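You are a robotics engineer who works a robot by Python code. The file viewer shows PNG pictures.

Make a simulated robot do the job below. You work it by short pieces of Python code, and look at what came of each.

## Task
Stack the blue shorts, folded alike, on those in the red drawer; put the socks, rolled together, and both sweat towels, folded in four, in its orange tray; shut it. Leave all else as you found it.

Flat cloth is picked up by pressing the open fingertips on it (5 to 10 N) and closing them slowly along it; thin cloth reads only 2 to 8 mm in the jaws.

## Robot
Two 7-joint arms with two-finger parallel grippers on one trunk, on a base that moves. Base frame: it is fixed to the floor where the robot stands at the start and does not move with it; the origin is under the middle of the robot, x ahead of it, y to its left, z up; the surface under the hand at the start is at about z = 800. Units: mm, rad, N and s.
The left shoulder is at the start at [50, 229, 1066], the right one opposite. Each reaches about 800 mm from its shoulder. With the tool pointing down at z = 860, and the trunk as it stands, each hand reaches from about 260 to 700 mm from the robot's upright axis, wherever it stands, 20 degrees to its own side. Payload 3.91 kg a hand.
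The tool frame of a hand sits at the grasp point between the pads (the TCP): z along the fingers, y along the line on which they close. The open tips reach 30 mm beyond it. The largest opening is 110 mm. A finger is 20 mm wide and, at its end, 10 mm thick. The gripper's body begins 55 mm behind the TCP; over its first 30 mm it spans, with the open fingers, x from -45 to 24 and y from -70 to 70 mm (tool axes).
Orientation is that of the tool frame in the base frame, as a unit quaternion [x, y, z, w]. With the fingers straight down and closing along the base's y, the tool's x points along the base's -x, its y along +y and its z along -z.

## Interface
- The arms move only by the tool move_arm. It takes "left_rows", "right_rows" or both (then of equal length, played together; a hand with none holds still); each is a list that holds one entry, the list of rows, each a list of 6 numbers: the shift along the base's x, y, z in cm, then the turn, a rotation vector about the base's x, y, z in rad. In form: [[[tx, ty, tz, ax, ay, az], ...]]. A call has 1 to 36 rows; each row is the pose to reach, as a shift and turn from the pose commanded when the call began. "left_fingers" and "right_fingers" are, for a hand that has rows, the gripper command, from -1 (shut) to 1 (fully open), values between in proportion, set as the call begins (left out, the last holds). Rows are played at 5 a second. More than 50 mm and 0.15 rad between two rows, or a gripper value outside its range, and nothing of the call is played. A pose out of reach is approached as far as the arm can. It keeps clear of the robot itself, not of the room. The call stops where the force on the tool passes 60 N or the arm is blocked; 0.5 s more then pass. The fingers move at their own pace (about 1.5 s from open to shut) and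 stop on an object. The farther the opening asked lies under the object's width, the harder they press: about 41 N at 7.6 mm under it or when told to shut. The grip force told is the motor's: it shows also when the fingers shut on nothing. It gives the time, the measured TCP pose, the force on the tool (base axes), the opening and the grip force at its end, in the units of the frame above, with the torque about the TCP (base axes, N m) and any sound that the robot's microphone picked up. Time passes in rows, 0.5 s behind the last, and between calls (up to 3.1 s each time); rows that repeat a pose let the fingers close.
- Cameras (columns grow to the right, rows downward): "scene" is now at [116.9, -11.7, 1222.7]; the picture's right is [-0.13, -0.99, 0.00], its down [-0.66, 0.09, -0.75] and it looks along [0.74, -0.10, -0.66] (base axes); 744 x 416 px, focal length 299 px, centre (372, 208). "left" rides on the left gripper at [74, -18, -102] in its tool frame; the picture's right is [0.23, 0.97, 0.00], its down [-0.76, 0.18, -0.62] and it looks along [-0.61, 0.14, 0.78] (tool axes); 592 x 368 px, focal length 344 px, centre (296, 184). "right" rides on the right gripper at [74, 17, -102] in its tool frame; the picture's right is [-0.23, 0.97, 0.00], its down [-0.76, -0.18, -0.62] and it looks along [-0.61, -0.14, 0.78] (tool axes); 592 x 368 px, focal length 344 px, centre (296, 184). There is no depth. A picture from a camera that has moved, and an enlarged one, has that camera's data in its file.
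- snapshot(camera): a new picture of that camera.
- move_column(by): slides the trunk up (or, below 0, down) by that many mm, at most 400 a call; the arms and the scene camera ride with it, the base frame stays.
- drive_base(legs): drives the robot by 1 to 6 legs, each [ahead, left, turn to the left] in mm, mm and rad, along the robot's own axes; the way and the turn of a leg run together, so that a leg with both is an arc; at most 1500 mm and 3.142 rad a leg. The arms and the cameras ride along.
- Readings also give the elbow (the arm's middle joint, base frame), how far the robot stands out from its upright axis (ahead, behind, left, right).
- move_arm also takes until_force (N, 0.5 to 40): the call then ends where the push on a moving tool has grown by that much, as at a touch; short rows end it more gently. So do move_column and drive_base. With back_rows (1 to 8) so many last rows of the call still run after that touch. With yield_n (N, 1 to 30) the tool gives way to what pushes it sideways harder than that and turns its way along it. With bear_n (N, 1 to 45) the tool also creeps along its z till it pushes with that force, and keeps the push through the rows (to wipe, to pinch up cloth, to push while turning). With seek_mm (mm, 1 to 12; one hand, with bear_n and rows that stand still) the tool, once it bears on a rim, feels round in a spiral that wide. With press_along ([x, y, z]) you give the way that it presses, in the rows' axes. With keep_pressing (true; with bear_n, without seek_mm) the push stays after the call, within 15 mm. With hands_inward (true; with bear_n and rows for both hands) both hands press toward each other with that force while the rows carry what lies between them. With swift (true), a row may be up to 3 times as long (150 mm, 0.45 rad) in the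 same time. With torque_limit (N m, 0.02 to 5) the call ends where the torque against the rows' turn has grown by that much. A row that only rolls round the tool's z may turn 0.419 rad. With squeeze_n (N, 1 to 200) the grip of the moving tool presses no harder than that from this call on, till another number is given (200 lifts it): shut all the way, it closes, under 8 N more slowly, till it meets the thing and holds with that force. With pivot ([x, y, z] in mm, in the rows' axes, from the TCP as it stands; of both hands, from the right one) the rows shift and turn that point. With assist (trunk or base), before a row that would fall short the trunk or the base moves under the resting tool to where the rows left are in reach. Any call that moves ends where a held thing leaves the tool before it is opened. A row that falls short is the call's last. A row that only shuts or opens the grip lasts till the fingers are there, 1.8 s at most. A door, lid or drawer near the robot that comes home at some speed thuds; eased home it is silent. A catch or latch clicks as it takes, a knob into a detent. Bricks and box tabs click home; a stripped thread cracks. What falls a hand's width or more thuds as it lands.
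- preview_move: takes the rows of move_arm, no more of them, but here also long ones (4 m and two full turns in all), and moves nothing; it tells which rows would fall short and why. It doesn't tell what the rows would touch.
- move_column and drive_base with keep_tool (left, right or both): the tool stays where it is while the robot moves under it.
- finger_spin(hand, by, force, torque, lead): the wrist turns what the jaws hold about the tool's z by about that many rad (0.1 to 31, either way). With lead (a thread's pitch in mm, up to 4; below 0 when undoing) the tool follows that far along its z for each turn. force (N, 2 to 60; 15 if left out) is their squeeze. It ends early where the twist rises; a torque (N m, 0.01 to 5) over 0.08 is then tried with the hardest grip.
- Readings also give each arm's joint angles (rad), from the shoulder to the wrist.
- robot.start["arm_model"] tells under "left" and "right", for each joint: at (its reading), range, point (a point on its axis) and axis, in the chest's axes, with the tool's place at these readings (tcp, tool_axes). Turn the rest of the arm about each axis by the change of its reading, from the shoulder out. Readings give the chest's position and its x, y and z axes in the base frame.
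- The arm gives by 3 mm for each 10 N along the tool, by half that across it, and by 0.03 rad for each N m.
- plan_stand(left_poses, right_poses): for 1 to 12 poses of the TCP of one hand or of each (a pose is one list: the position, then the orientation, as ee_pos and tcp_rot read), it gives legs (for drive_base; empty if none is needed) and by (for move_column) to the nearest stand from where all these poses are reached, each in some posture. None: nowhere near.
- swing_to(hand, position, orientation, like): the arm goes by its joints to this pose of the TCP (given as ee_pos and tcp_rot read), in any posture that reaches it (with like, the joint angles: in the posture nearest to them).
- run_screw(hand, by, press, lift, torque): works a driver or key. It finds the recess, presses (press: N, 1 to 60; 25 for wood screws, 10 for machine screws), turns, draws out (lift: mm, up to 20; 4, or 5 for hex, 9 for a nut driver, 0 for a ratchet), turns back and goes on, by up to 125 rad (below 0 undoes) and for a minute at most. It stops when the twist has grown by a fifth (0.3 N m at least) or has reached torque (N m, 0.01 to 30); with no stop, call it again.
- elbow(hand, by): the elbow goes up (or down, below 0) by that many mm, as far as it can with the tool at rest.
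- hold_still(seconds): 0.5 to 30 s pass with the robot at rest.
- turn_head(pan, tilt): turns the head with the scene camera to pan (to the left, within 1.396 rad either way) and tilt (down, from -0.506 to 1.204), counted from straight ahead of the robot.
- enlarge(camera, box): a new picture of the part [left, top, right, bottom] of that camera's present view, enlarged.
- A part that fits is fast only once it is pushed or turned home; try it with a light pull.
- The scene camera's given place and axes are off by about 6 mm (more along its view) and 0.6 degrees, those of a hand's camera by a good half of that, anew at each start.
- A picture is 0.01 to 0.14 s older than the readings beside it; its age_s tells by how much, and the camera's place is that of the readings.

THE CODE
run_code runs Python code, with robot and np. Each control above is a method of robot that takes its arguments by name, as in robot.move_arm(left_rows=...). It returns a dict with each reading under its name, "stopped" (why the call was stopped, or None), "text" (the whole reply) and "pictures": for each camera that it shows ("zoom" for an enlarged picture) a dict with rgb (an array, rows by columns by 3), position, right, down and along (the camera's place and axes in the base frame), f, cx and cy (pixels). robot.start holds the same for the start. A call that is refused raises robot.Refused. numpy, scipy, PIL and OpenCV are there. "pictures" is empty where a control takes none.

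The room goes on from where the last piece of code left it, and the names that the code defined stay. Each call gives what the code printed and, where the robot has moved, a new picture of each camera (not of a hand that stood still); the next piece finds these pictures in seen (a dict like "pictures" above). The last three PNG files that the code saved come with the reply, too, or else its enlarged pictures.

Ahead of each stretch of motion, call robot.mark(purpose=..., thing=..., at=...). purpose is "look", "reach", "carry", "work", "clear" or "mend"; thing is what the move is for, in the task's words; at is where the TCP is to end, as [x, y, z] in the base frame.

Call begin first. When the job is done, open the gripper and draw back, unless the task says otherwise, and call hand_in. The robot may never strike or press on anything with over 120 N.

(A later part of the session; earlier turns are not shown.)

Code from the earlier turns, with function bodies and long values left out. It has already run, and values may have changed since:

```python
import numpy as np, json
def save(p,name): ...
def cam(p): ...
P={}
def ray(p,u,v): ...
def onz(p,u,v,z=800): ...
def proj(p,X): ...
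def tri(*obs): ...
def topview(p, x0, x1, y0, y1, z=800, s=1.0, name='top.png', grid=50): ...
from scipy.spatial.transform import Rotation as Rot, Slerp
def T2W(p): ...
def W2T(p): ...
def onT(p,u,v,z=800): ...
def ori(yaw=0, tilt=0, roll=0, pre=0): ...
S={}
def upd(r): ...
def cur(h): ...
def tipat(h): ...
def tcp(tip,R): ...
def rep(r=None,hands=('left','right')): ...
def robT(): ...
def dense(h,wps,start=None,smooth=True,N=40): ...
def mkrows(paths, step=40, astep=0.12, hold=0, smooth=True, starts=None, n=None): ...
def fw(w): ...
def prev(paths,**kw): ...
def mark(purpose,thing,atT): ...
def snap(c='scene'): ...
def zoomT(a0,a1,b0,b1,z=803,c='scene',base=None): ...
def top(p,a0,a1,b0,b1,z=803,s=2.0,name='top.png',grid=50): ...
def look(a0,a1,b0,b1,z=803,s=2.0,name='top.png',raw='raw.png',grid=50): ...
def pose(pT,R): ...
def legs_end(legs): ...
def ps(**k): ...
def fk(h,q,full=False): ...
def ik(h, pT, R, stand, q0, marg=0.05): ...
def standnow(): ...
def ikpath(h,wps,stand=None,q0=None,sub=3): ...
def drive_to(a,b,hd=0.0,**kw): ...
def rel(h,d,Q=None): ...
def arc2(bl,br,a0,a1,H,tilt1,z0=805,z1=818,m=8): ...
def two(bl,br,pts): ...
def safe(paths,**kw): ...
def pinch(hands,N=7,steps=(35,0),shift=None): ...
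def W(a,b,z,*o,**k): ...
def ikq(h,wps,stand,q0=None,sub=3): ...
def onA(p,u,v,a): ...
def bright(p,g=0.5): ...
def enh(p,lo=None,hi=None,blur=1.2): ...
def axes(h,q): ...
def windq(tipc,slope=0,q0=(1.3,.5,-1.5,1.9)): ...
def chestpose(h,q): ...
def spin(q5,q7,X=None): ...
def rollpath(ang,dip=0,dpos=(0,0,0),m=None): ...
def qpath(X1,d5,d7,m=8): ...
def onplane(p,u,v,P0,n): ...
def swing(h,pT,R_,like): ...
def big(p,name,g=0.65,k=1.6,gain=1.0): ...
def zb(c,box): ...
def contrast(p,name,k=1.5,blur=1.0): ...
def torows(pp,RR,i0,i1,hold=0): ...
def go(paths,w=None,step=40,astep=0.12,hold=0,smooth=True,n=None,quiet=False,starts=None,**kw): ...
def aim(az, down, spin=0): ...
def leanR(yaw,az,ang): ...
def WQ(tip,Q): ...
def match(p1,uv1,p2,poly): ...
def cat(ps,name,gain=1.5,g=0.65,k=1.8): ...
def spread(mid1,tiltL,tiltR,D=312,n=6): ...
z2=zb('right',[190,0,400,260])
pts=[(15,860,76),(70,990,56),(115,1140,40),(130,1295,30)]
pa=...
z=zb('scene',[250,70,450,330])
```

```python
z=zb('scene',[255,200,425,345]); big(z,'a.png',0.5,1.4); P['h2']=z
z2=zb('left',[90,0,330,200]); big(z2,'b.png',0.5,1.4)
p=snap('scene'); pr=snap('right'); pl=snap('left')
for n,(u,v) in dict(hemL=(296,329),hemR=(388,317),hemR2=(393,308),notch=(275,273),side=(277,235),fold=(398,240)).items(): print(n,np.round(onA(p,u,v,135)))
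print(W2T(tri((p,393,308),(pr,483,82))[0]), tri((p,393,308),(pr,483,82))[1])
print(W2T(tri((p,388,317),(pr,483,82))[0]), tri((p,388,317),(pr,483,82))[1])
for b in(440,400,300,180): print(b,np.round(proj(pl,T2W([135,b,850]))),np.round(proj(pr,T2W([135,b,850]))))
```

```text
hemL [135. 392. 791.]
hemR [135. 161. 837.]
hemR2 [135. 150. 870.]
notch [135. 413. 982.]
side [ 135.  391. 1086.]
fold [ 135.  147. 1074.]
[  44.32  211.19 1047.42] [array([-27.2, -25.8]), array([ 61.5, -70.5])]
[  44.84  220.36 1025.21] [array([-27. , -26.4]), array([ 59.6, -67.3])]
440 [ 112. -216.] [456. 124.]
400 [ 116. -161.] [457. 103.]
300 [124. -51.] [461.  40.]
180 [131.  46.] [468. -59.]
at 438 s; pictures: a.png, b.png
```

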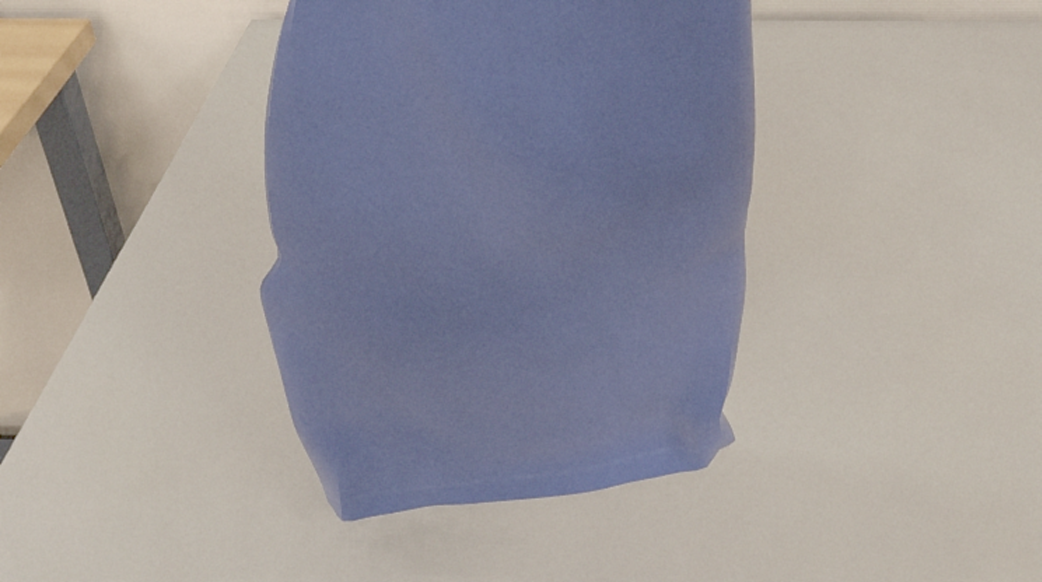

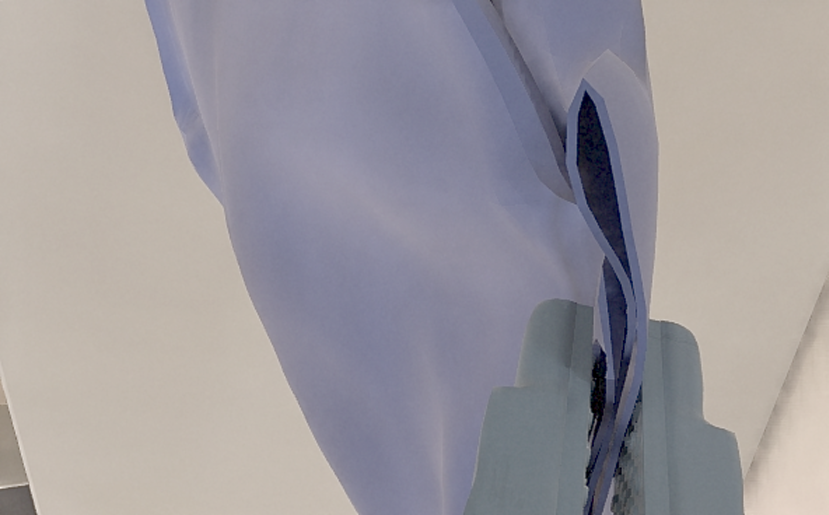

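```python
bL,bR=-373,-505
lay=[(-290,1110,20),(-245,1072,22),(-150,1022,32),(-50,930,42),(-14,885,45),(-25,855,42),(-105,782,32),(-200,688,18),(-243,645,12)]
for st in [(-742,-440,0,1100),(-720,-440,0,1120),(-700,-440,0,1150),(-680,-440,0,1276)]:
    print(st)
    for h,b,pre in(('left',bL,-90),('right',bR,90)):
        w_,m_,Q=ikq(h,[W(a,b,z_,0,t,0,pre) for a,z_,t in lay],st); print(' ',h,round(w_,2),round(m_,2),'J4',[round(q[3],2) for q in Q])
```

```text
(-742, -440, 0, 1100)
  left 0.0 0.25 J4 [np.float64(1.74), np.float64(1.68), np.float64(1.53), np.float64(1.23), np.float64(1.03), np.float64(1.03), np.float64(1.27), np.float64(1.37), np.float64(1.38)]
  right 0.01 0.05 J4 [np.float64(1.74), np.float64(1.68), np.float64(1.53), np.float64(1.23), np.float64(1.03), np.float64(1.03), np.float64(1.27), np.float64(1.37), np.float64(1.37)]
(-720, -440, 0, 1120)
  left 0.01 0.27 J4 [np.float64(1.86), np.float64(1.8), np.float64(1.65), np.float64(1.35), np.float64(1.16), np.float64(1.15), np.float64(1.36), np.float64(1.43), np.float64(1.42)]
  right 0.01 0.05 J4 [np.float64(1.86), np.float64(1.8), np.float64(1.65), np.float64(1.35), np.float64(1.16), np.float64(1.15), np.float64(1.35), np.float64(1.42), np.float64(1.42)]
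(-700, -440, 0, 1150)
  left 0.01 0.31 J4 [np.float64(1.98), np.float64(1.92), np.float64(1.76), np.float64(1.44), np.float64(1.25), np.float64(1.23), np.float64(1.4), np.float64(1.44), np.float64(1.41)]
  right 0.01 0.05 J4 [np.float64(1.98), np.float64(1.92), np.float64(1.75), np.float64(1.44), np.float64(1.24), np.float64(1.23), np.float64(1.4), np.float64(1.43), np.float64(1.41)]
(-680, -440, 0, 1276)
  left 0.01 0.32 J4 [np.float64(2.2), np.float64(2.08), np.float64(1.83), np.float64(1.38), np.float64(1.09), np.float64(1.04), np.float64(1.13), np.float64(1.05), np.float64(0.94)]
  right 0.01 0.05 J4 [np.float64(2.19), np.float64(2.08), np.float64(1.83), np.float64(1.37), np.float64(1.09), np.float64(1.03), np.float64(1.13), np.float64(1.04), np.float64(0.94)]
at 438 s; pictures: none, as the robot has not moved
```

```python
p,h0=robT(); print(p,h0)
def legs_via(pts,hd=0.0):
    p,h=robT(); out=[]
    for i,q in enumerate(pts):
        t=(hd-h) if i==0 else 0.0; d=np.array(q,float)-p; c=h+t/2; s=np.sinc(t/2/np.pi)
        out.append([float((d[0]*np.cos(c)+d[1]*np.sin(c))/s),float((-d[0]*np.sin(c)+d[1]*np.cos(c))/s),float(t)]); p=np.array(q,float); h=h+t
    return out
lg=legs_via([(-740,20),(-740,-440)]); print(lg)
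r=upd(robot.drive_base(legs=lg)); print(robT(),r['stopped']); rep(r)
r=upd(robot.turn_head(pan=0.0,tilt=0.75))
p=snap('scene'); P['dr0']=p
z=look(-420,60,-920,-150,630,1.2,raw=None)
```

```text
[-472.39  200.62] 0.008362550425749432
[[-268.366047473199, -179.50023984655584, -0.008362550425749432], [0.0, -460.0, 0.0]]
(array([-740.  , -436.48]), np.float64(0.007362550425749431)) None
t 444.8 stopped: None []
  left tcp [-152.53 -327.44 1320.4 ] tip [-137.54 -327.56 1294.41] z [0.5, -0.0, -0.87] y [0.87, -0.01, 0.5] F [ 0.68 -0.89 -1.5 ] w 6.2 g 14.0 q [1.946, 0.417, -1.463, 1.335, 1.431, -1.581, -0.67]
  right tcp [-152.67 -459.28 1320.9 ] tip [-137.76 -459.33 1294.87] z [0.5, -0.0, -0.87] y [-0.87, -0.0, -0.5] F [ 0.71  0.54 -0.8 ] w 4.2 g 41.0 q [1.738, 0.096, -1.084, 1.155, 1.051, -1.813, -0.667]
at 446 s; pictures: scene, right, left, top.png
```

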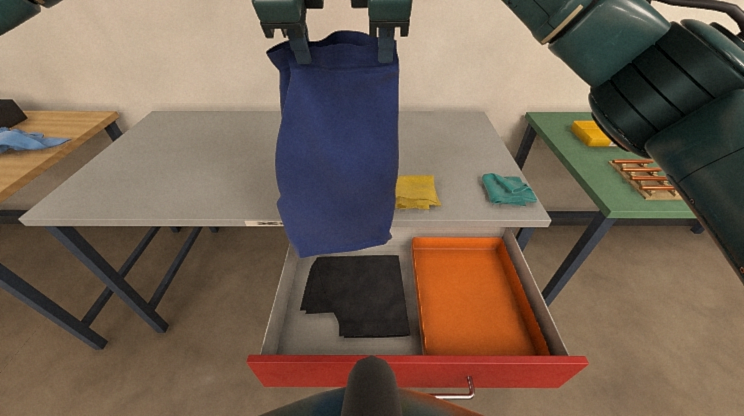

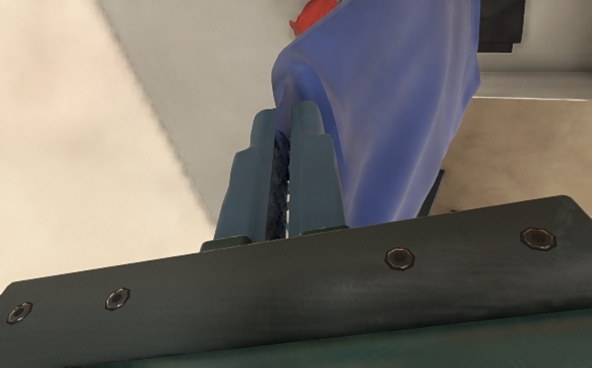

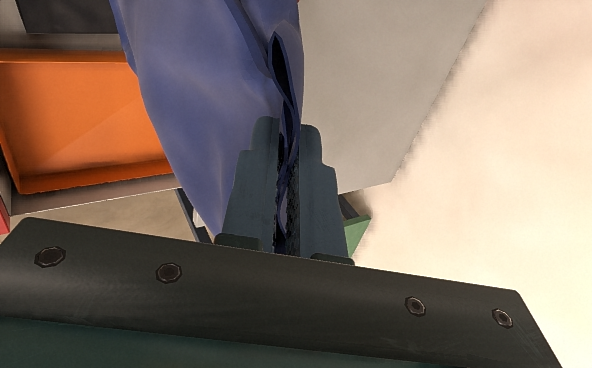

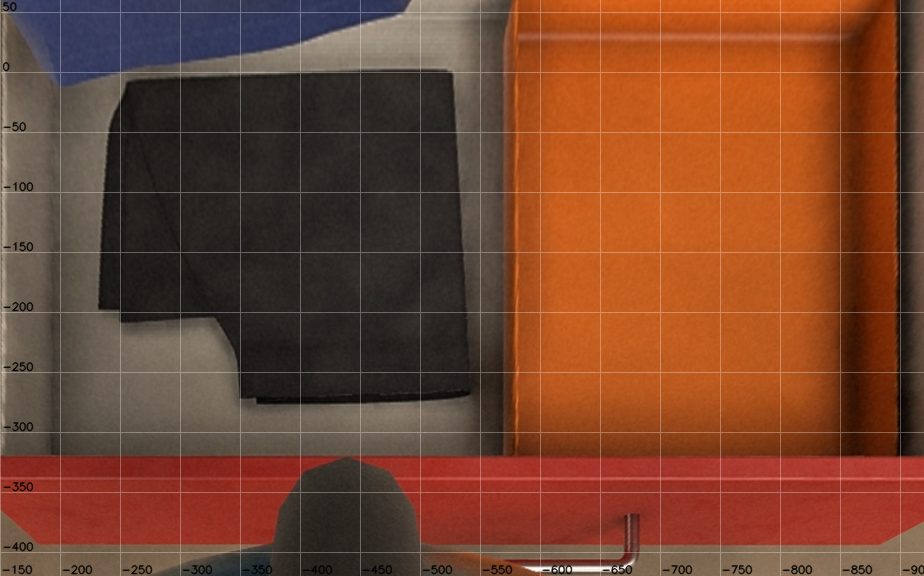

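```python
bL,bR=-374,-506
pa={'left':[W(-272,bL,1292,0,20,0,-90)],'right':[W(-272,bR,1292,0,20,0,90)]}
r=safe(pa,step=18)
r=upd(robot.move_column(by=-176)); rep(r); print(S['chest position'],S['stands out'])
p=snap('scene'); P['dr1']=p; big(p,'a.png',0.6,1.5)
P['dr1l']=snap('left'); P['dr1r']=snap('right')
```

```text
8 rows: every row is in reach
t 448.8 stopped: None []
  left tcp [-282.4  -374.15 1320.5 ] tip [-272.12 -374.14 1292.32] z [0.34, 0.0, -0.94] y [0.94, 0.0, 0.34] F [ 0.64 -1.2  -1.5 ] w 6.2 g 13.7 q [2.002, 0.421, -1.382, 1.663, 1.665, -1.784, -0.312]
  right tcp [-281.88 -506.27 1320.3 ] tip [-271.49 -506.23 1292.16] z [0.35, 0.0, -0.94] y [-0.94, 0.0, -0.35] F [ 0.72  1.05 -0.6 ] w 4.2 g 40.8 q [2.0, 0.428, -1.381, 1.67, 1.663, -1.785, -0.305]
t 451.6 stopped: None []
  left tcp [-282.93 -374.05 1145.2 ] tip [-272.6  -374.08 1117.03] z [0.34, -0.0, -0.94] y [0.94, 0.0, 0.34] F [ 0.7  -0.99 -1.6 ] w 6.2 g 14.3 q [2.0, 0.421, -1.381, 1.665, 1.665, -1.785, -0.312]
  right tcp [-282.76 -505.92 1144.8 ] tip [-272.36 -505.97 1116.66] z [0.35, -0.0, -0.94] y [-0.94, 0.0, -0.35] F [ 0.66  0.84 -0.8 ] w 4.2 g 41.2 q [2.0, 0.428, -1.381, 1.672, 1.662, -1.785, -0.304]
[-381.3, -294.8, 1100.1] [490.0, 300.0, 400.0, 400.0]
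at 452 s; pictures: scene, right, left, a.png
```

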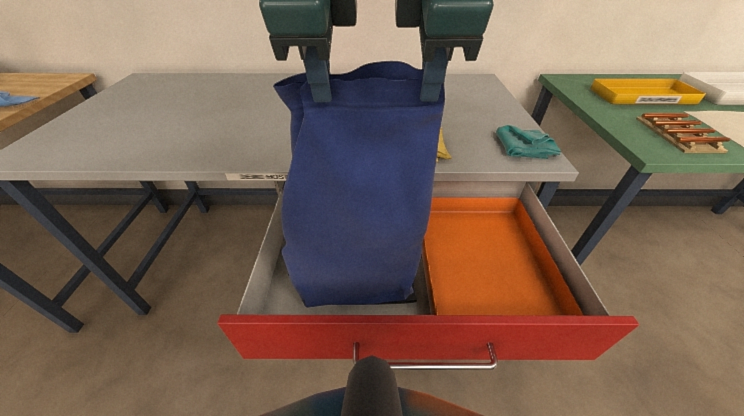

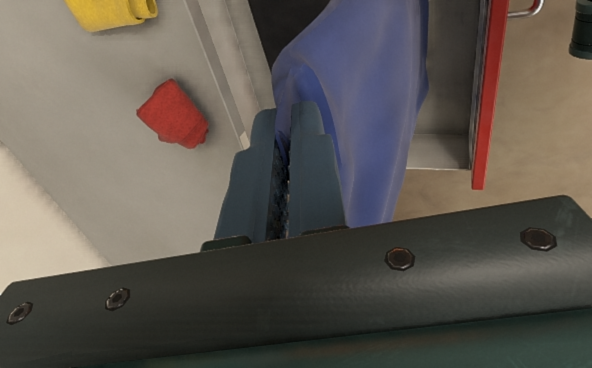

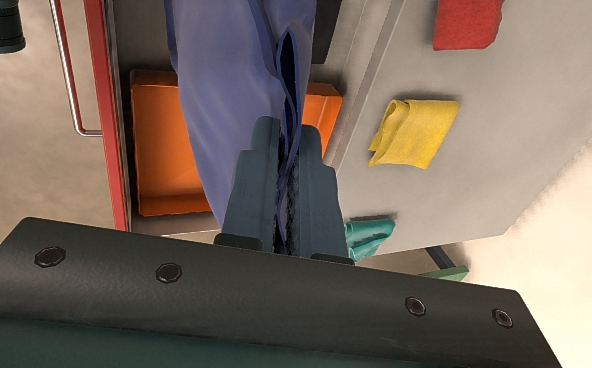

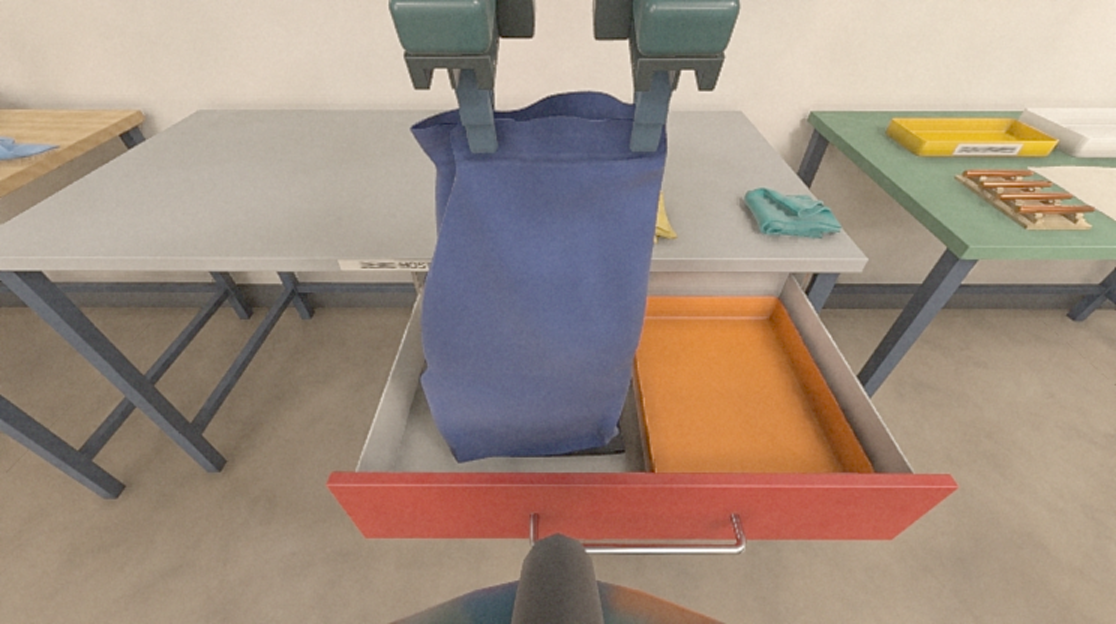

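```python
p=P['dr1']
for a_ in(-270,-300):
    print([ (n,np.round(onA(p,u,v,a_)).tolist()) for n,(u,v) in dict(hemL=(305,307),hemM=(360,303),hemR=(402,298),hemR2=(412,289),notch=(282,252),fold=(428,220),fold2=(422,258)).items()])
z=zb('scene',[270,230,450,330]); big(z,'a.png',0.5,1.4)
lay1=[(-255,1085,22),(-215,1062,25),(-140,1018,32),(-55,935,41),(-18,890,45)]
lay2=[(-24,858,43),(-105,782,32),(-200,688,18),(-240,648,12)]
mk=lambda L:{'left':[W(a,bL,z_,0,t,0,-90) for a,z_,t in L],'right':[W(a,bR,z_,0,t,0,90) for a,z_,t in L]}
r=prev(mk(lay1+lay2),step=30)
```

```text
[('hemL', [-270.0, -282.0, 607.0]), ('hemM', [-270.0, -412.0, 626.0]), ('hemR', [-270.0, -507.0, 648.0]), ('hemR2', [-270.0, -526.0, 685.0]), ('notch', [-270.0, -270.0, 811.0]), ('fold', [-270.0, -533.0, 897.0]), ('fold2', [-270.0, -535.0, 794.0])]
[('hemL', [-300.0, -296.0, 662.0]), ('hemM', [-300.0, -414.0, 679.0]), ('hemR', [-300.0, -501.0, 700.0]), ('hemR2', [-300.0, -518.0, 733.0]), ('notch', [-300.0, -285.0, 849.0]), ('fold', [-300.0, -525.0, 927.0]), ('fold2', [-300.0, -527.0, 833.0])]
23 rows: every row is in reach
at 454 s; pictures: scene, a.png
```

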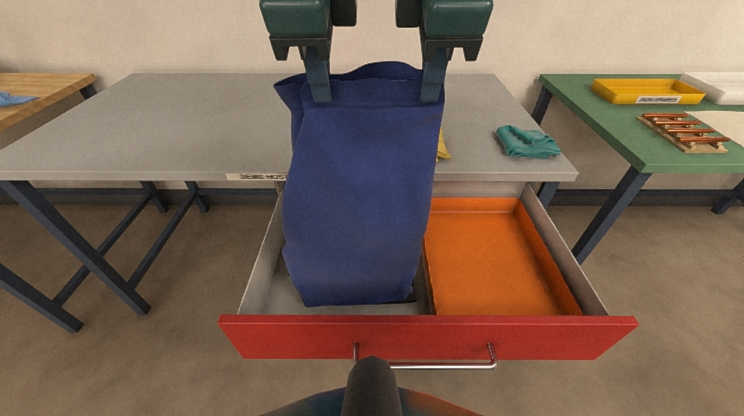

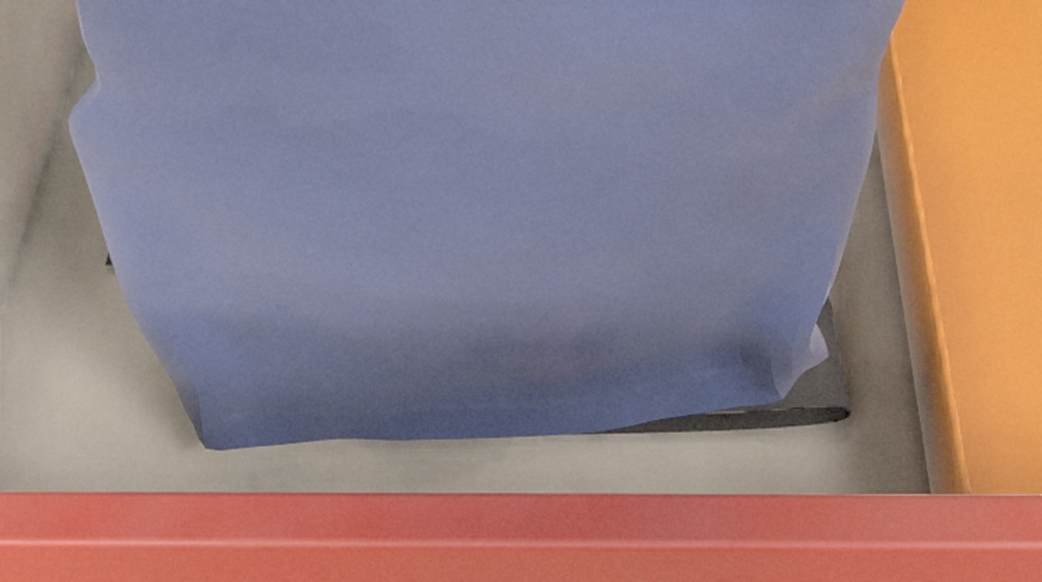

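```python
lay1=[(-266,1092,21),(-235,1068,24),(-180,1042,29),(-120,1002,34),(-58,938,41),(-22,893,45)]
mark('work','blue shorts',tuple(W(-240,bL,648,0,12,0,-90)[0]))
r=safe(mk(lay1),step=[14,16,20,22,22,20])
p=snap('scene'); P['dr2']=p
z=look(-350,60,-600,-170,636,1.8,raw='raw.png')
```

```text
18 rows: every row is in reach
t 458.4 stopped: None []
  left tcp [ -43.75 -374.    913.7 ] tip [ -22.67 -373.89  892.36] z [0.7, 0.0, -0.71] y [0.71, -0.0, 0.7] F [ 0.35 -0.75 -0.1 ] w 6.2 g 14.0 q [1.55, 0.223, -1.714, 1.096, 0.922, -0.993, -0.443]
  right tcp [ -42.73 -506.12  914.  ] tip [ -21.65 -506.04  892.65] z [0.7, 0.0, -0.71] y [-0.71, -0.0, -0.7] F [ 0.22  0.45 -0.7 ] w 4.2 g 41.3 q [1.539, 0.236, -1.693, 1.103, 0.911, -0.997, -0.45]
at 459 s; pictures: scene, right, left, raw.png, top.png
```

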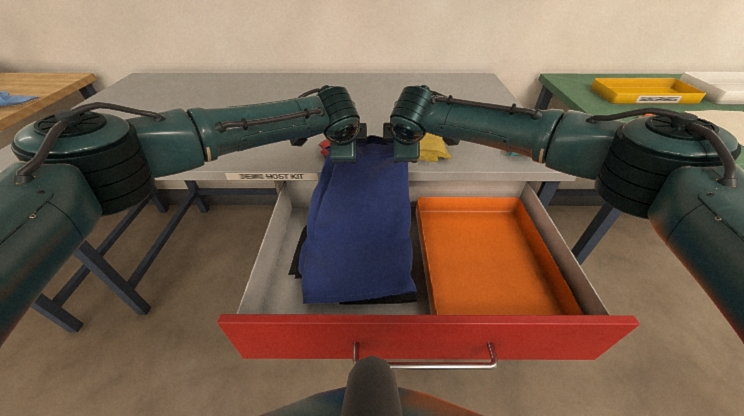

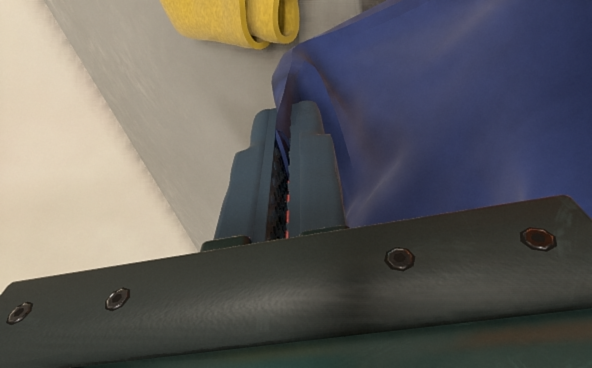

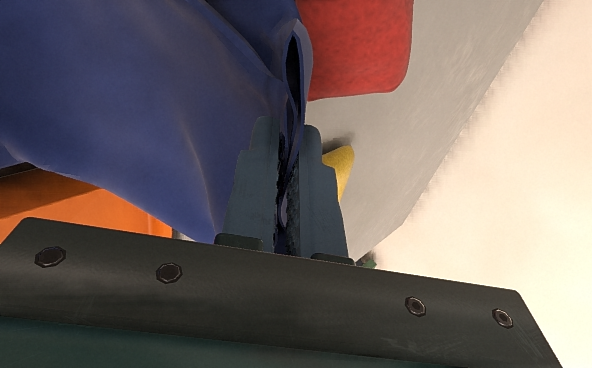

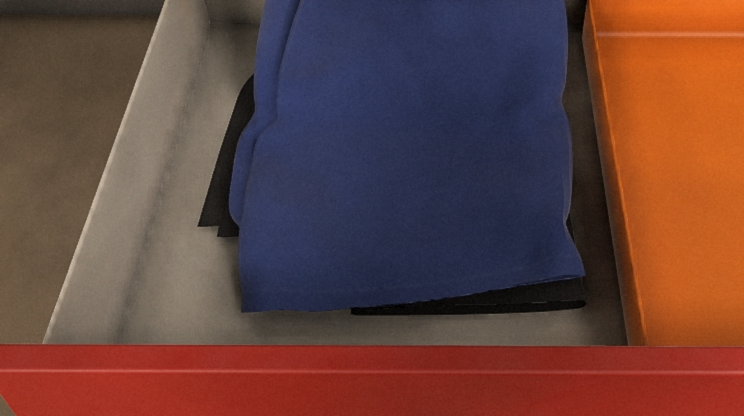

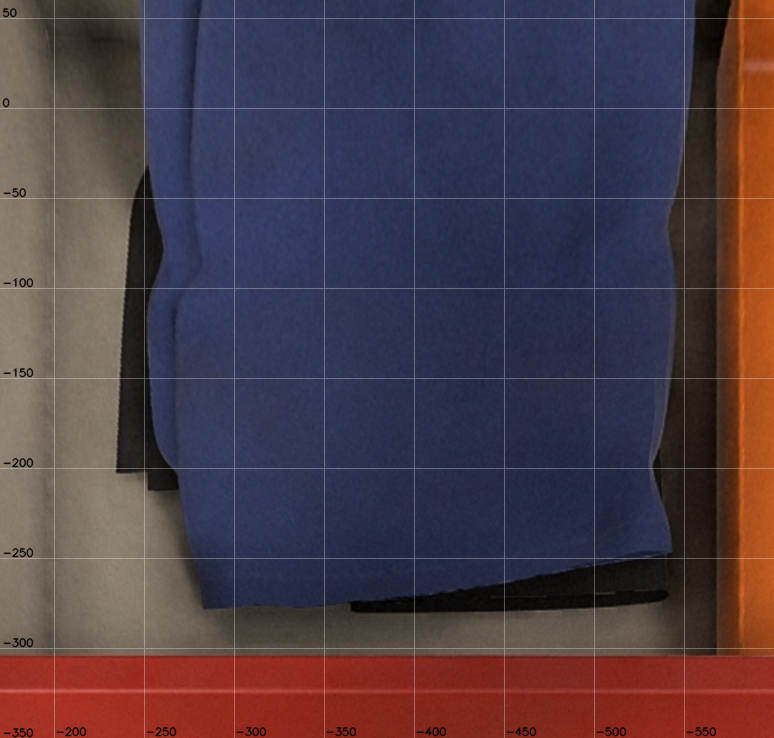

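```python
z=zoomT(-300,-40,-340,-210,636); big(z,'a.png',0.5,1.5); contrast(z,'b.png',1.5)
z=zoomT(-300,-40,-570,-440,636); big(z,'c.png',0.5,1.5)
```

```text
at 459 s; pictures: a.png, b.png, c.png
```

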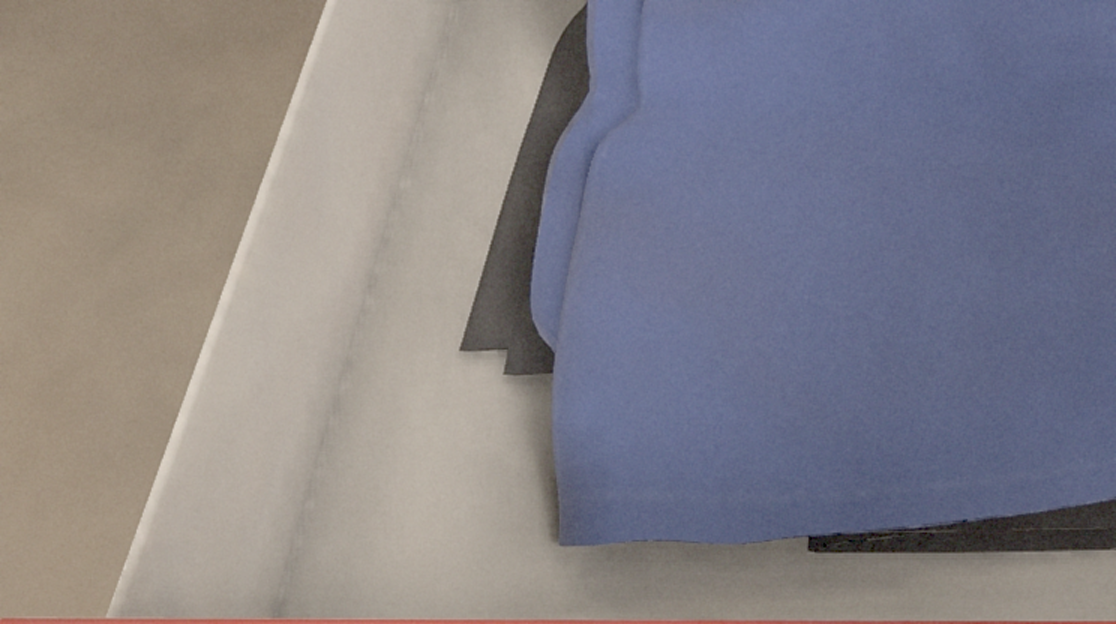

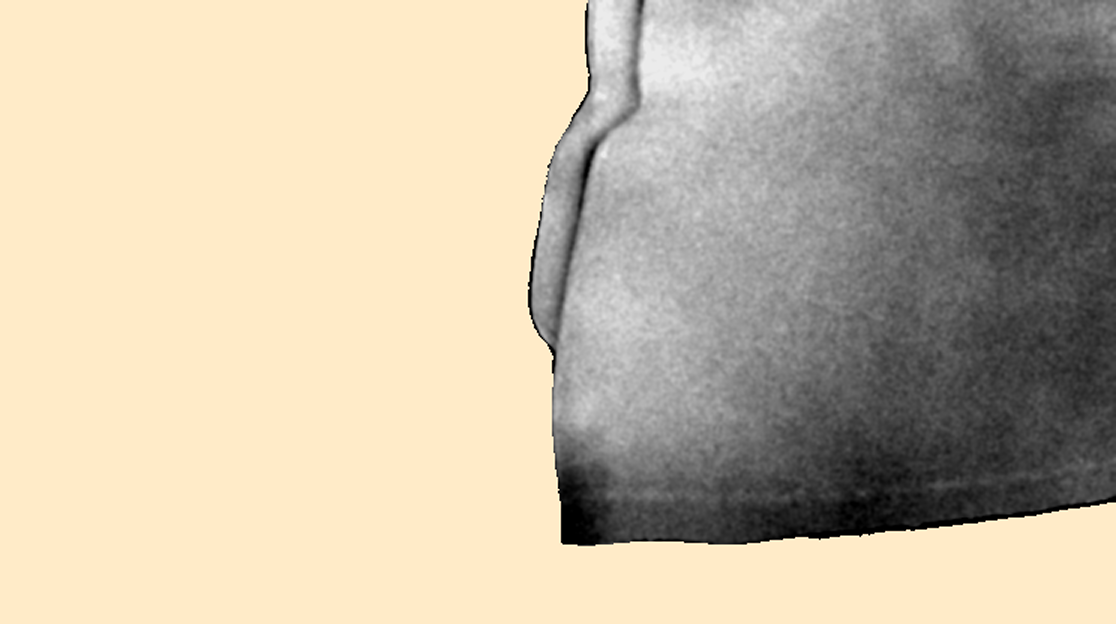

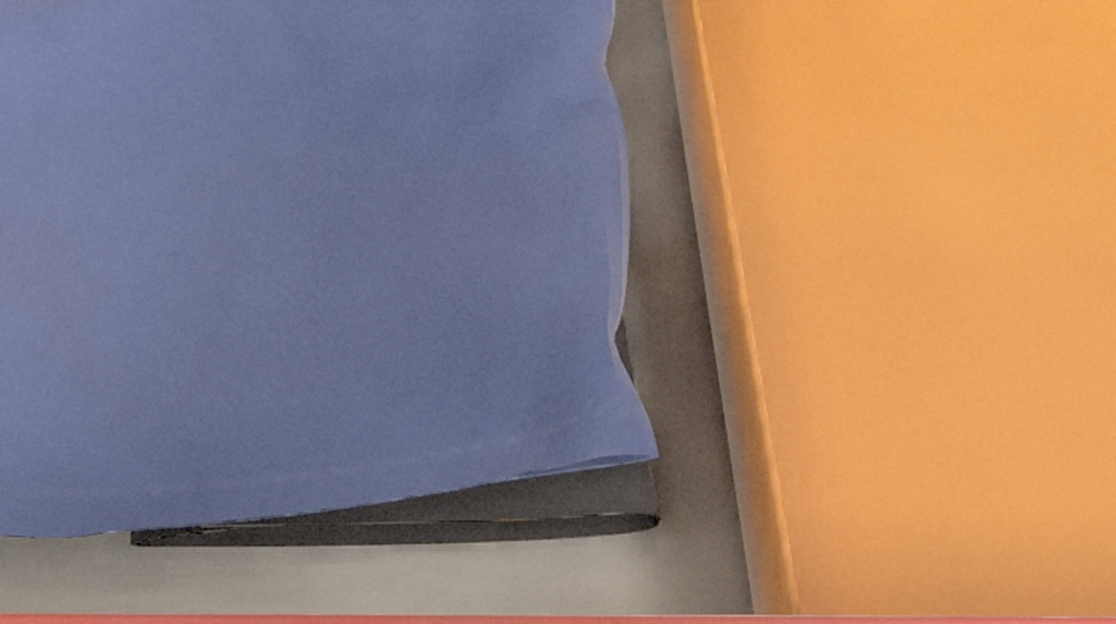

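```python
L=[(-62,975,36),(-100,1048,30)]
mark('mend','blue shorts',tuple(W(-100,bL,1048,0,30,0,-90)[0]))
r=safe(mk(L),step=[24,16])
p=snap('scene'); P['dr3']=p
z=look(-350,60,-600,-170,636,1.8,raw=None); big(z,'a.png',0.55,1.5)
```

```text
10 rows: every row is in reach
t 461.6 stopped: None []
  left tcp [-114.63 -373.79 1073.3 ] tip [ -99.57 -373.82 1047.36] z [0.5, -0.0, -0.86] y [0.86, 0.01, 0.5] F [ 0.74 -0.67 -1.3 ] w 6.2 g 13.8 q [1.817, 0.272, -1.515, 1.203, 1.328, -1.452, -0.632]
  right tcp [-115.18 -506.21 1073.1 ] tip [-100.12 -506.18 1047.15] z [0.5, 0.0, -0.86] y [-0.86, -0.0, -0.5] F [ 0.53  0.41 -0.8 ] w 4.2 g 41.5 q [1.817, 0.283, -1.513, 1.213, 1.325, -1.459, -0.632]
at 462 s; pictures: scene, right, left, top.png, a.png
```

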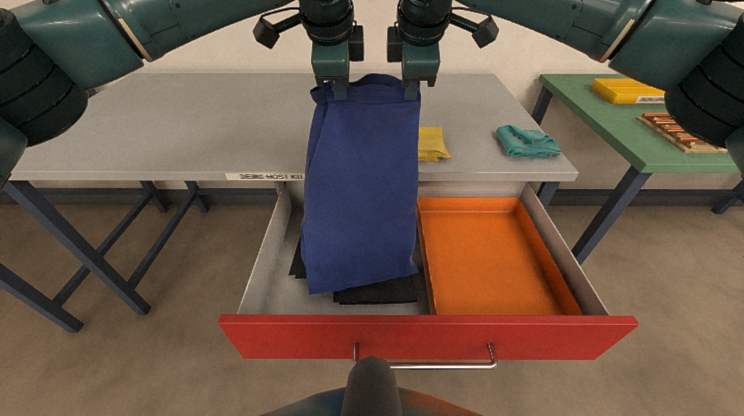

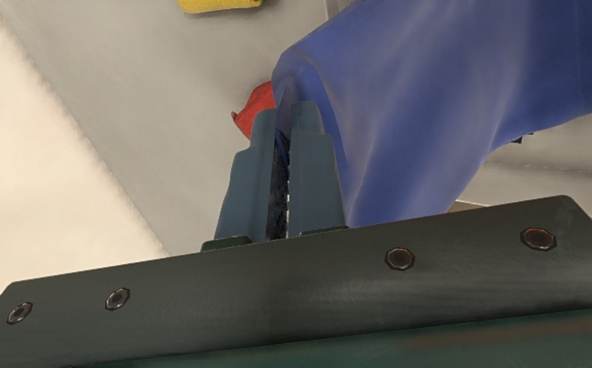

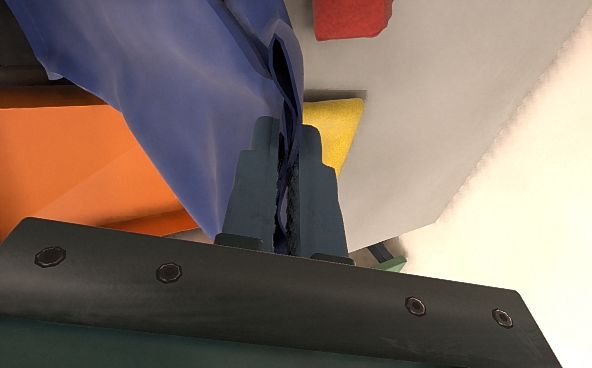

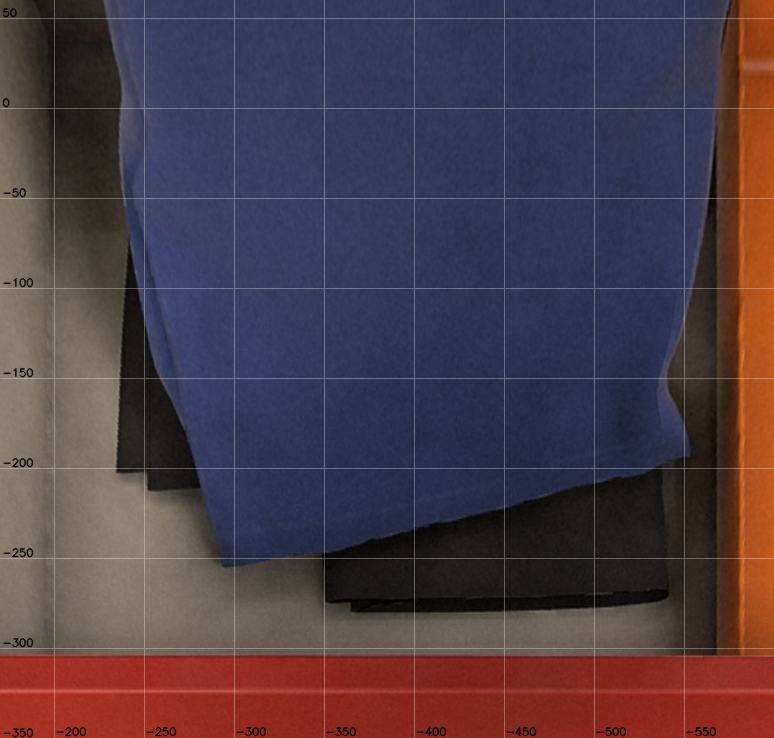

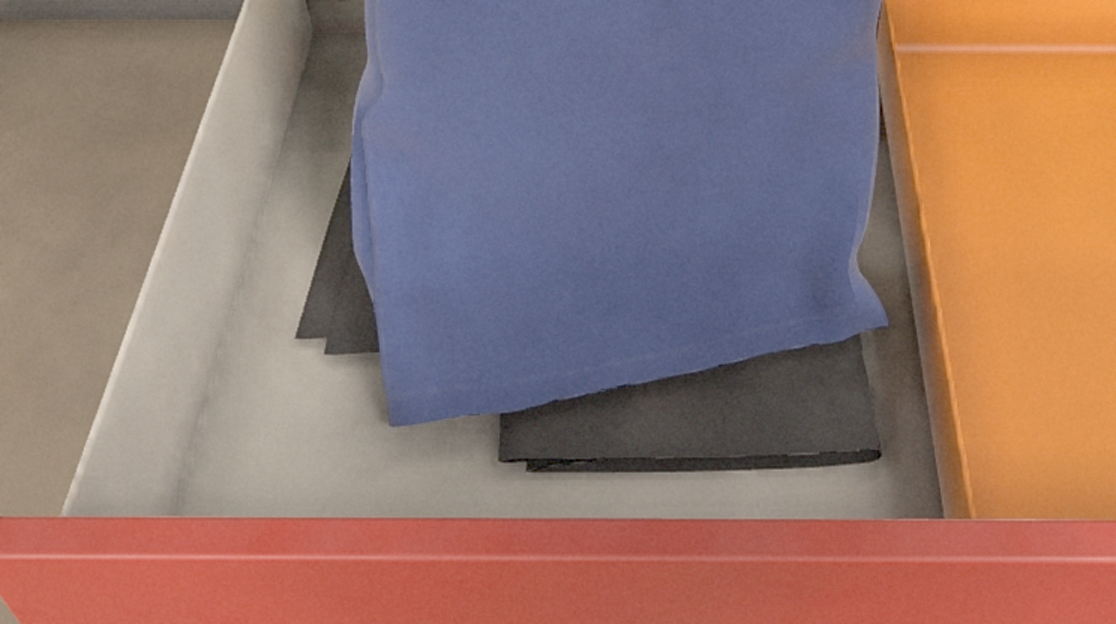

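```python
def pair(a,b,z_,yaw=0,tilt=25,dz=0,D=132):
    u=np.array([-np.sin(np.radians(yaw)),np.cos(np.radians(yaw))]); c=np.array([a,b]); rl=np.degrees(np.arcsin(dz/D)); Dh=np.sqrt(D*D-dz*dz)
    Rr=Rot.from_rotvec(np.radians(rl)*np.array([np.cos(np.radians(yaw)),np.sin(np.radians(yaw)),0]))
    return WQ((*(c+u*Dh/2),z_+dz/2),Rr*ori(yaw,tilt,0,-90)),WQ((*(c-u*Dh/2),z_-dz/2),Rr*ori(yaw,tilt,0,90))
def mk2(L): 
    x=[pair(*l) for l in L]; return {'left':[a for a,b in x],'right':[b for a,b in x]}
pa=mk2([(-135,-440,1115,8,25),(-165,-445,1135,25,20),(-180,-450,1140,42,15)])
for h in pa: ikpath(h,[cur(h)]+pa[h])
mark('look','blue shorts',tuple(pa['left'][-1][0]))
r=safe(pa,step=22,astep=0.08)
p=snap('scene'); P['dr4']=p
z=zb('scene',[270,150,470,330]); big(z,'a.png',0.5,1.5)
```

```text
left [-115. -374. 1073.] err 0.0 0.000 [1.82, 0.25, -1.52, 1.19, 1.33, -1.45, -0.63] elbow [-397. -146. 1175.]
left [-157. -376. 1142.] err 0.0 0.000 [1.95, 0.21, -1.46, 1.14, 1.45, -1.68, -0.52] elbow [-407. -161. 1216.]
left [-202. -390. 1163.] err 0.0 0.000 [2.01, 0.14, -1.44, 1.13, 1.54, -1.87, -0.18] elbow [-413. -181. 1234.]
left [-230. -406. 1169.] err 0.0 0.000 [2.05, 0.07, -1.47, 1.06, 1.67, -1.96, 0.13] elbow [-418. -202. 1246.]
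right [-115. -506. 1073.] err 0.0 0.000 [1.82, 0.3, -1.51, 1.23, 1.33, -1.46, -0.63] elbow [-395. -735. 1174.]
right [-138. -507. 1142.] err 0.0 0.000 [1.92, 0.28, -1.43, 1.12, 1.48, -1.6, -0.85] elbow [-403. -729. 1206.]
right [-146. -509. 1163.] err 0.0 0.000 [1.94, 0.25, -1.36, 0.99, 1.59, -1.68, -1.22] elbow [-404. -721. 1212.]
right [-142. -504. 1169.] err 0.0 0.000 [1.95, 0.14, -1.34, 0.74, 1.65, -1.77, -1.63] elbow [-402. -686. 1218.]
12 rows: every row is in reach
t 465.0 stopped: None []
  left tcp [-229.56 -406.47 1169.  ] tip [-223.65 -401.25 1140.05] z [0.2, 0.17, -0.96] y [0.72, 0.65, 0.26] F [ 1.52 -1.04 -2.  ] w 6.2 g 14.0 q [2.152, 0.093, -1.641, 1.077, 1.822, -1.864, 0.117]
  right tcp [-141.77 -503.93 1169.4 ] tip [-135.95 -498.73 1140.43] z [0.19, 0.17, -0.97] y [-0.72, -0.65, -0.26] F [ 0.07  0.73 -0.7 ] w 4.0 g 40.6 q [1.957, 0.117, -1.351, 0.714, 1.655, -1.766, -1.641]
at 465 s; pictures: scene, right, left, a.png
```

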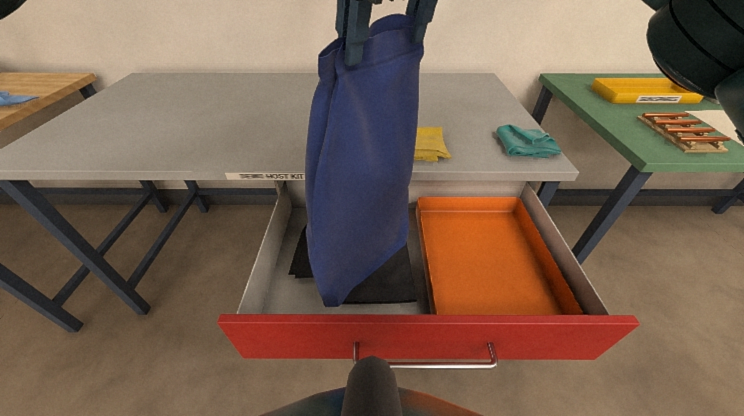

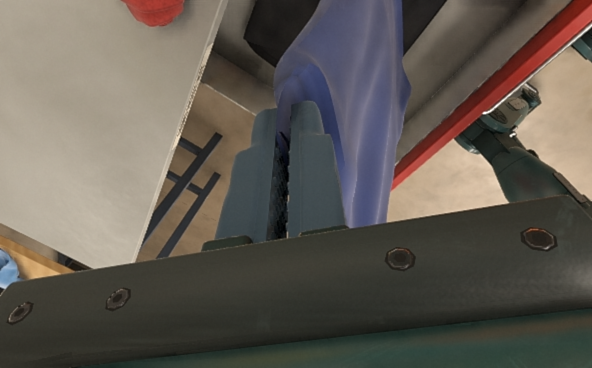

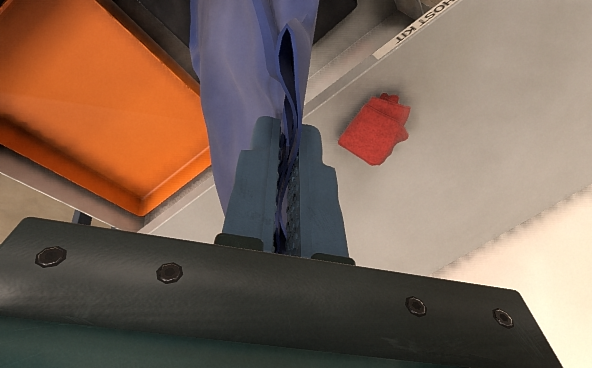

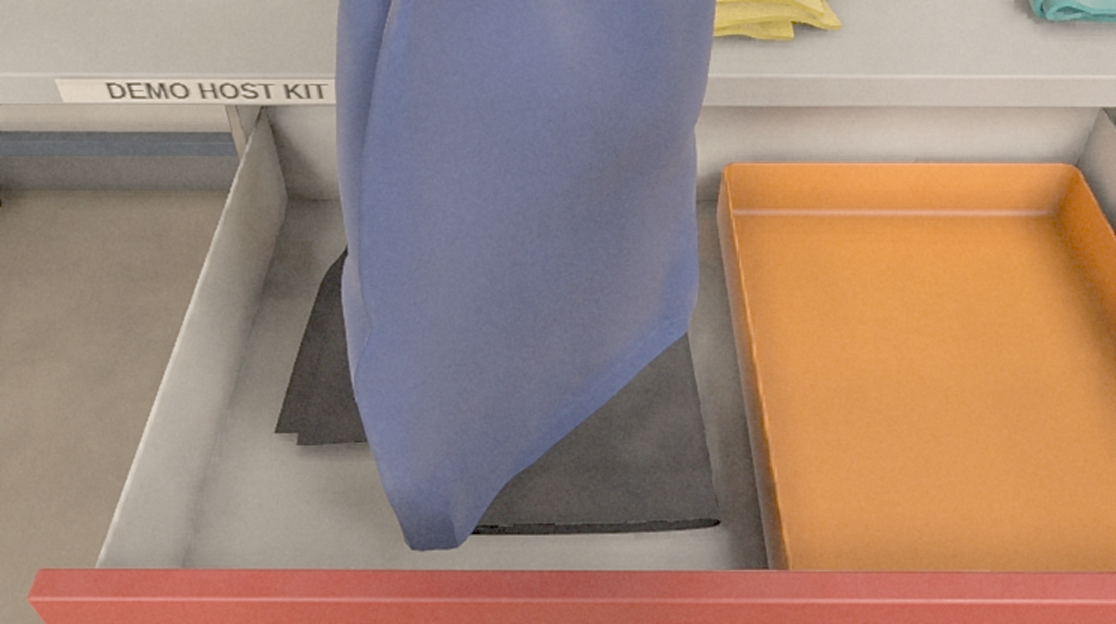

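```python
st=standnow()
for cz,zt in((1100,1150),(1180,1220)):
  for (a,b,yaw,t) in[(-215,-560,85,-5),(-225,-580,90,-10),(-230,-540,100,-5)]:
    pa=mk2([(-195,-490,(zt+1140+cz-1100)/2,62,6),(a,b,zt,yaw,t)])
    out=[]
    for h in pa:
        c=cur(h); c=(c[0]+[0,0,cz-1100],c[1])
        w_,m_,Q=ikq(h,[c]+pa[h],st[:3]+(cz,)); out.append((h,round(w_,1),round(m_,2),np.round(Q[-1],2).tolist()))
    print(cz,zt,a,b,yaw,t,out)
```

```text
1100 1150 -215 -560 85 -5 [('left', np.float64(0.0), np.float64(0.08), [2.14, -0.28, -1.55, 0.64, 2.08, -1.85, 0.93]), ('right', np.float64(4.5), np.float64(0.05), [2.11, -0.13, -2.52, 0.19, 2.55, -1.96, -2.82])]
1100 1150 -225 -580 90 -10 [('left', np.float64(0.0), np.float64(0.08), [2.14, -0.27, -1.52, 0.71, 2.11, -1.75, 1.08]), ('right', np.float64(2.5), np.float64(0.05), [2.19, -0.06, -2.39, 0.41, 2.39, -1.91, -2.84])]
1100 1150 -230 -540 100 -5 [('left', np.float64(0.0), np.float64(0.08), [2.17, -0.21, -1.57, 0.8, 2.12, -1.79, 1.27]), ('right', np.float64(2.5), np.float64(0.05), [2.13, -0.08, -2.02, 0.4, 2.14, -1.94, -2.88])]
1180 1220 -215 -560 85 -5 [('left', np.float64(0.0), np.float64(0.09), [2.13, -0.26, -1.55, 0.69, 2.08, -1.82, 0.95]), ('right', np.float64(1.8), np.float64(0.05), [2.09, -0.12, -2.36, 0.2, 2.4, -1.96, -2.8])]
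1180 1220 -225 -580 90 -10 [('left', np.float64(0.0), np.float64(0.09), [2.12, -0.25, -1.53, 0.76, 2.11, -1.73, 1.1]), ('right', np.float64(0.8), np.float64(0.05), [2.11, 0.03, -1.95, 0.5, 1.98, -1.96, -2.74])]
1180 1220 -230 -540 100 -5 [('left', np.float64(0.0), np.float64(0.09), [2.16, -0.19, -1.57, 0.85, 2.12, -1.77, 1.29]), ('right', np.float64(0.8), np.float64(0.05), [2.08, -0.02, -1.75, 0.49, 1.9, -1.96, -2.8])]
at 465 s; pictures: none, as the robot has not moved
```

```python
r=upd(robot.move_column(by=80))
pa=mk2([(-205,-500,1218,64,4),(-235,-585,1215,90,-8)])
r=safe(pa,step=24,astep=0.09)
p=snap('scene'); P['dr5']=p
z=zb('scene',[380,150,560,370]); big(z,'a.png',0.5,1.5)
```

```text
11 rows: left hand would fall short: row 8, 9, 10, 11 (row 8: the arm would meet the other arm; short by 17.0 mm and 0.07 rad; no clear posture reaches the last pose from here; it does with the base 0.0 mm ahead and -100.0 to the left; it does with the tool turned by [-0.506, 0.105, 0.0] rad about the base axes; with assist the robot looks for a place from which the rows are in reach)
Traceback (most recent call last):
  File "code181", line 3, in <module>
    r=safe(pa,step=24,astep=0.09)
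  File "code20", line 4, in safe
    if 'every row is in reach' not in r['text']: raise RuntimeError('not in reach')
                                                 ^^^^^^^^^^^^^^^^^^^^^^^^^^^^^^^^^^
RuntimeError: not in reach
at 470 s; pictures: scene, right, left
```

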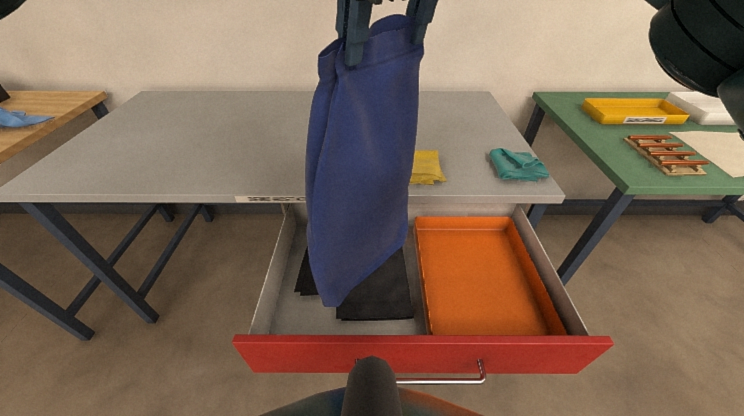

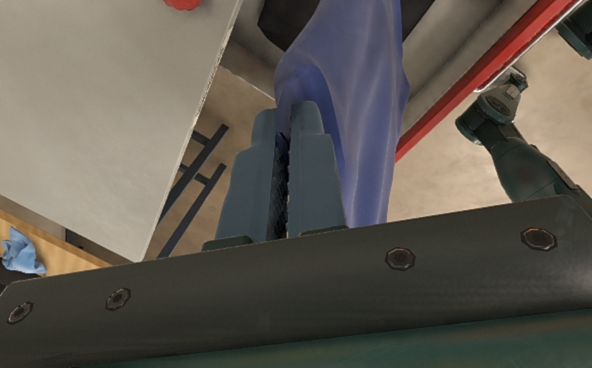

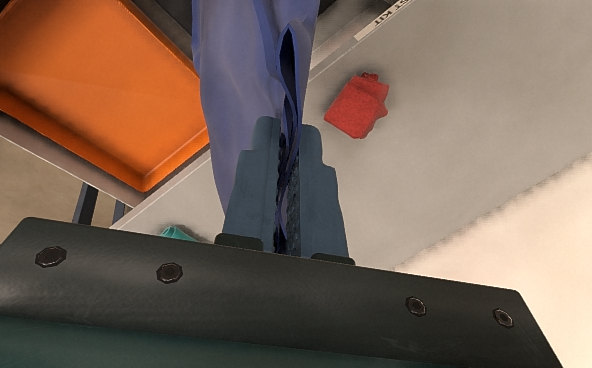

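```python
for (a,b,yaw,t) in [(-235,-600,75,-5),(-230,-600,70,0),(-220,-560,78,0),(-220,-570,80,10),(-215,-520,85,10),(-240,-630,70,-10)]:
    pa=mk2([(-205,-510,1218,58,8),(a,b,1215,yaw,t)]); print((a,b,yaw,t),end=' '); r=prev(pa,step=24,astep=0.09)
```

```text
(-235, -600, 75, -5) 8 rows: every row is in reach
(-230, -600, 70, 0) 8 rows: left hand would fall short: row 8 (row 8: the arm would meet the robot's body; short by 12.0 mm and 0.035 rad; no clear posture reaches the last pose from here; it does with the base 0.0 mm ahead and -100.0 to the left; with assist the robot looks for a place from which the rows are in reach)
(-220, -560, 78, 0) 8 rows: every row is in reach
(-220, -570, 80, 10) 8 rows: left hand would fall short: row 7, 8 (row 7: the arm would meet the robot's body; short by 7.0 mm and 0.035 rad; no clear posture reaches the last pose from here; it does with the base 0.0 mm ahead and -100.0 to the left; with assist the robot looks for a place from which the rows are in reach)
(-215, -520, 85, 10) 9 rows: every row is in reach
(-240, -630, 70, -10) 9 rows: every row is in reach
at 471 s; pictures: scene
```

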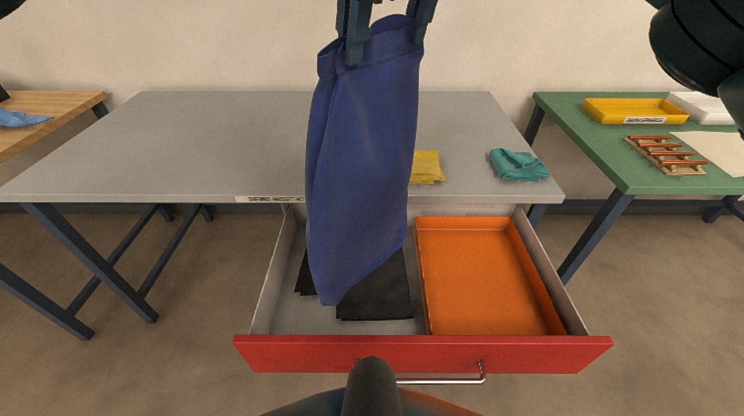

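```python
pa=mk2([(-205,-510,1218,58,8),(-235,-600,1215,75,-5)])
r=safe(pa,step=24,astep=0.09)
p=snap('scene'); P['dr5']=p
z=zb('scene',[370,150,560,350]); big(z,'a.png',0.5,1.5); contrast(z,'b.png',1.5)
```

```text
8 rows: every row is in reach
t 473.0 stopped: None []
  left tcp [-296.73 -580.43 1246.  ] tip [-297.18 -582.99 1216.11] z [-0.02, -0.09, -1.0] y [0.26, 0.96, -0.09] F [ 7.38 -1.35 -1.3 ] w 6.2 g 13.9 q [2.157, -0.318, -1.599, 0.665, 2.152, -1.801, 0.806]
  right tcp [-173.12 -614.5  1245.9 ] tip [-174.   -617.17 1216.03] z [-0.03, -0.09, -1.0] y [-0.26, -0.96, 0.09] F [-5.67  1.47 -0.9 ] w 3.8 g 40.8 q [2.049, 0.23, -1.634, 0.714, 1.782, -2.019, -2.382]
at 473 s; pictures: scene, right, left, a.png, b.png
```

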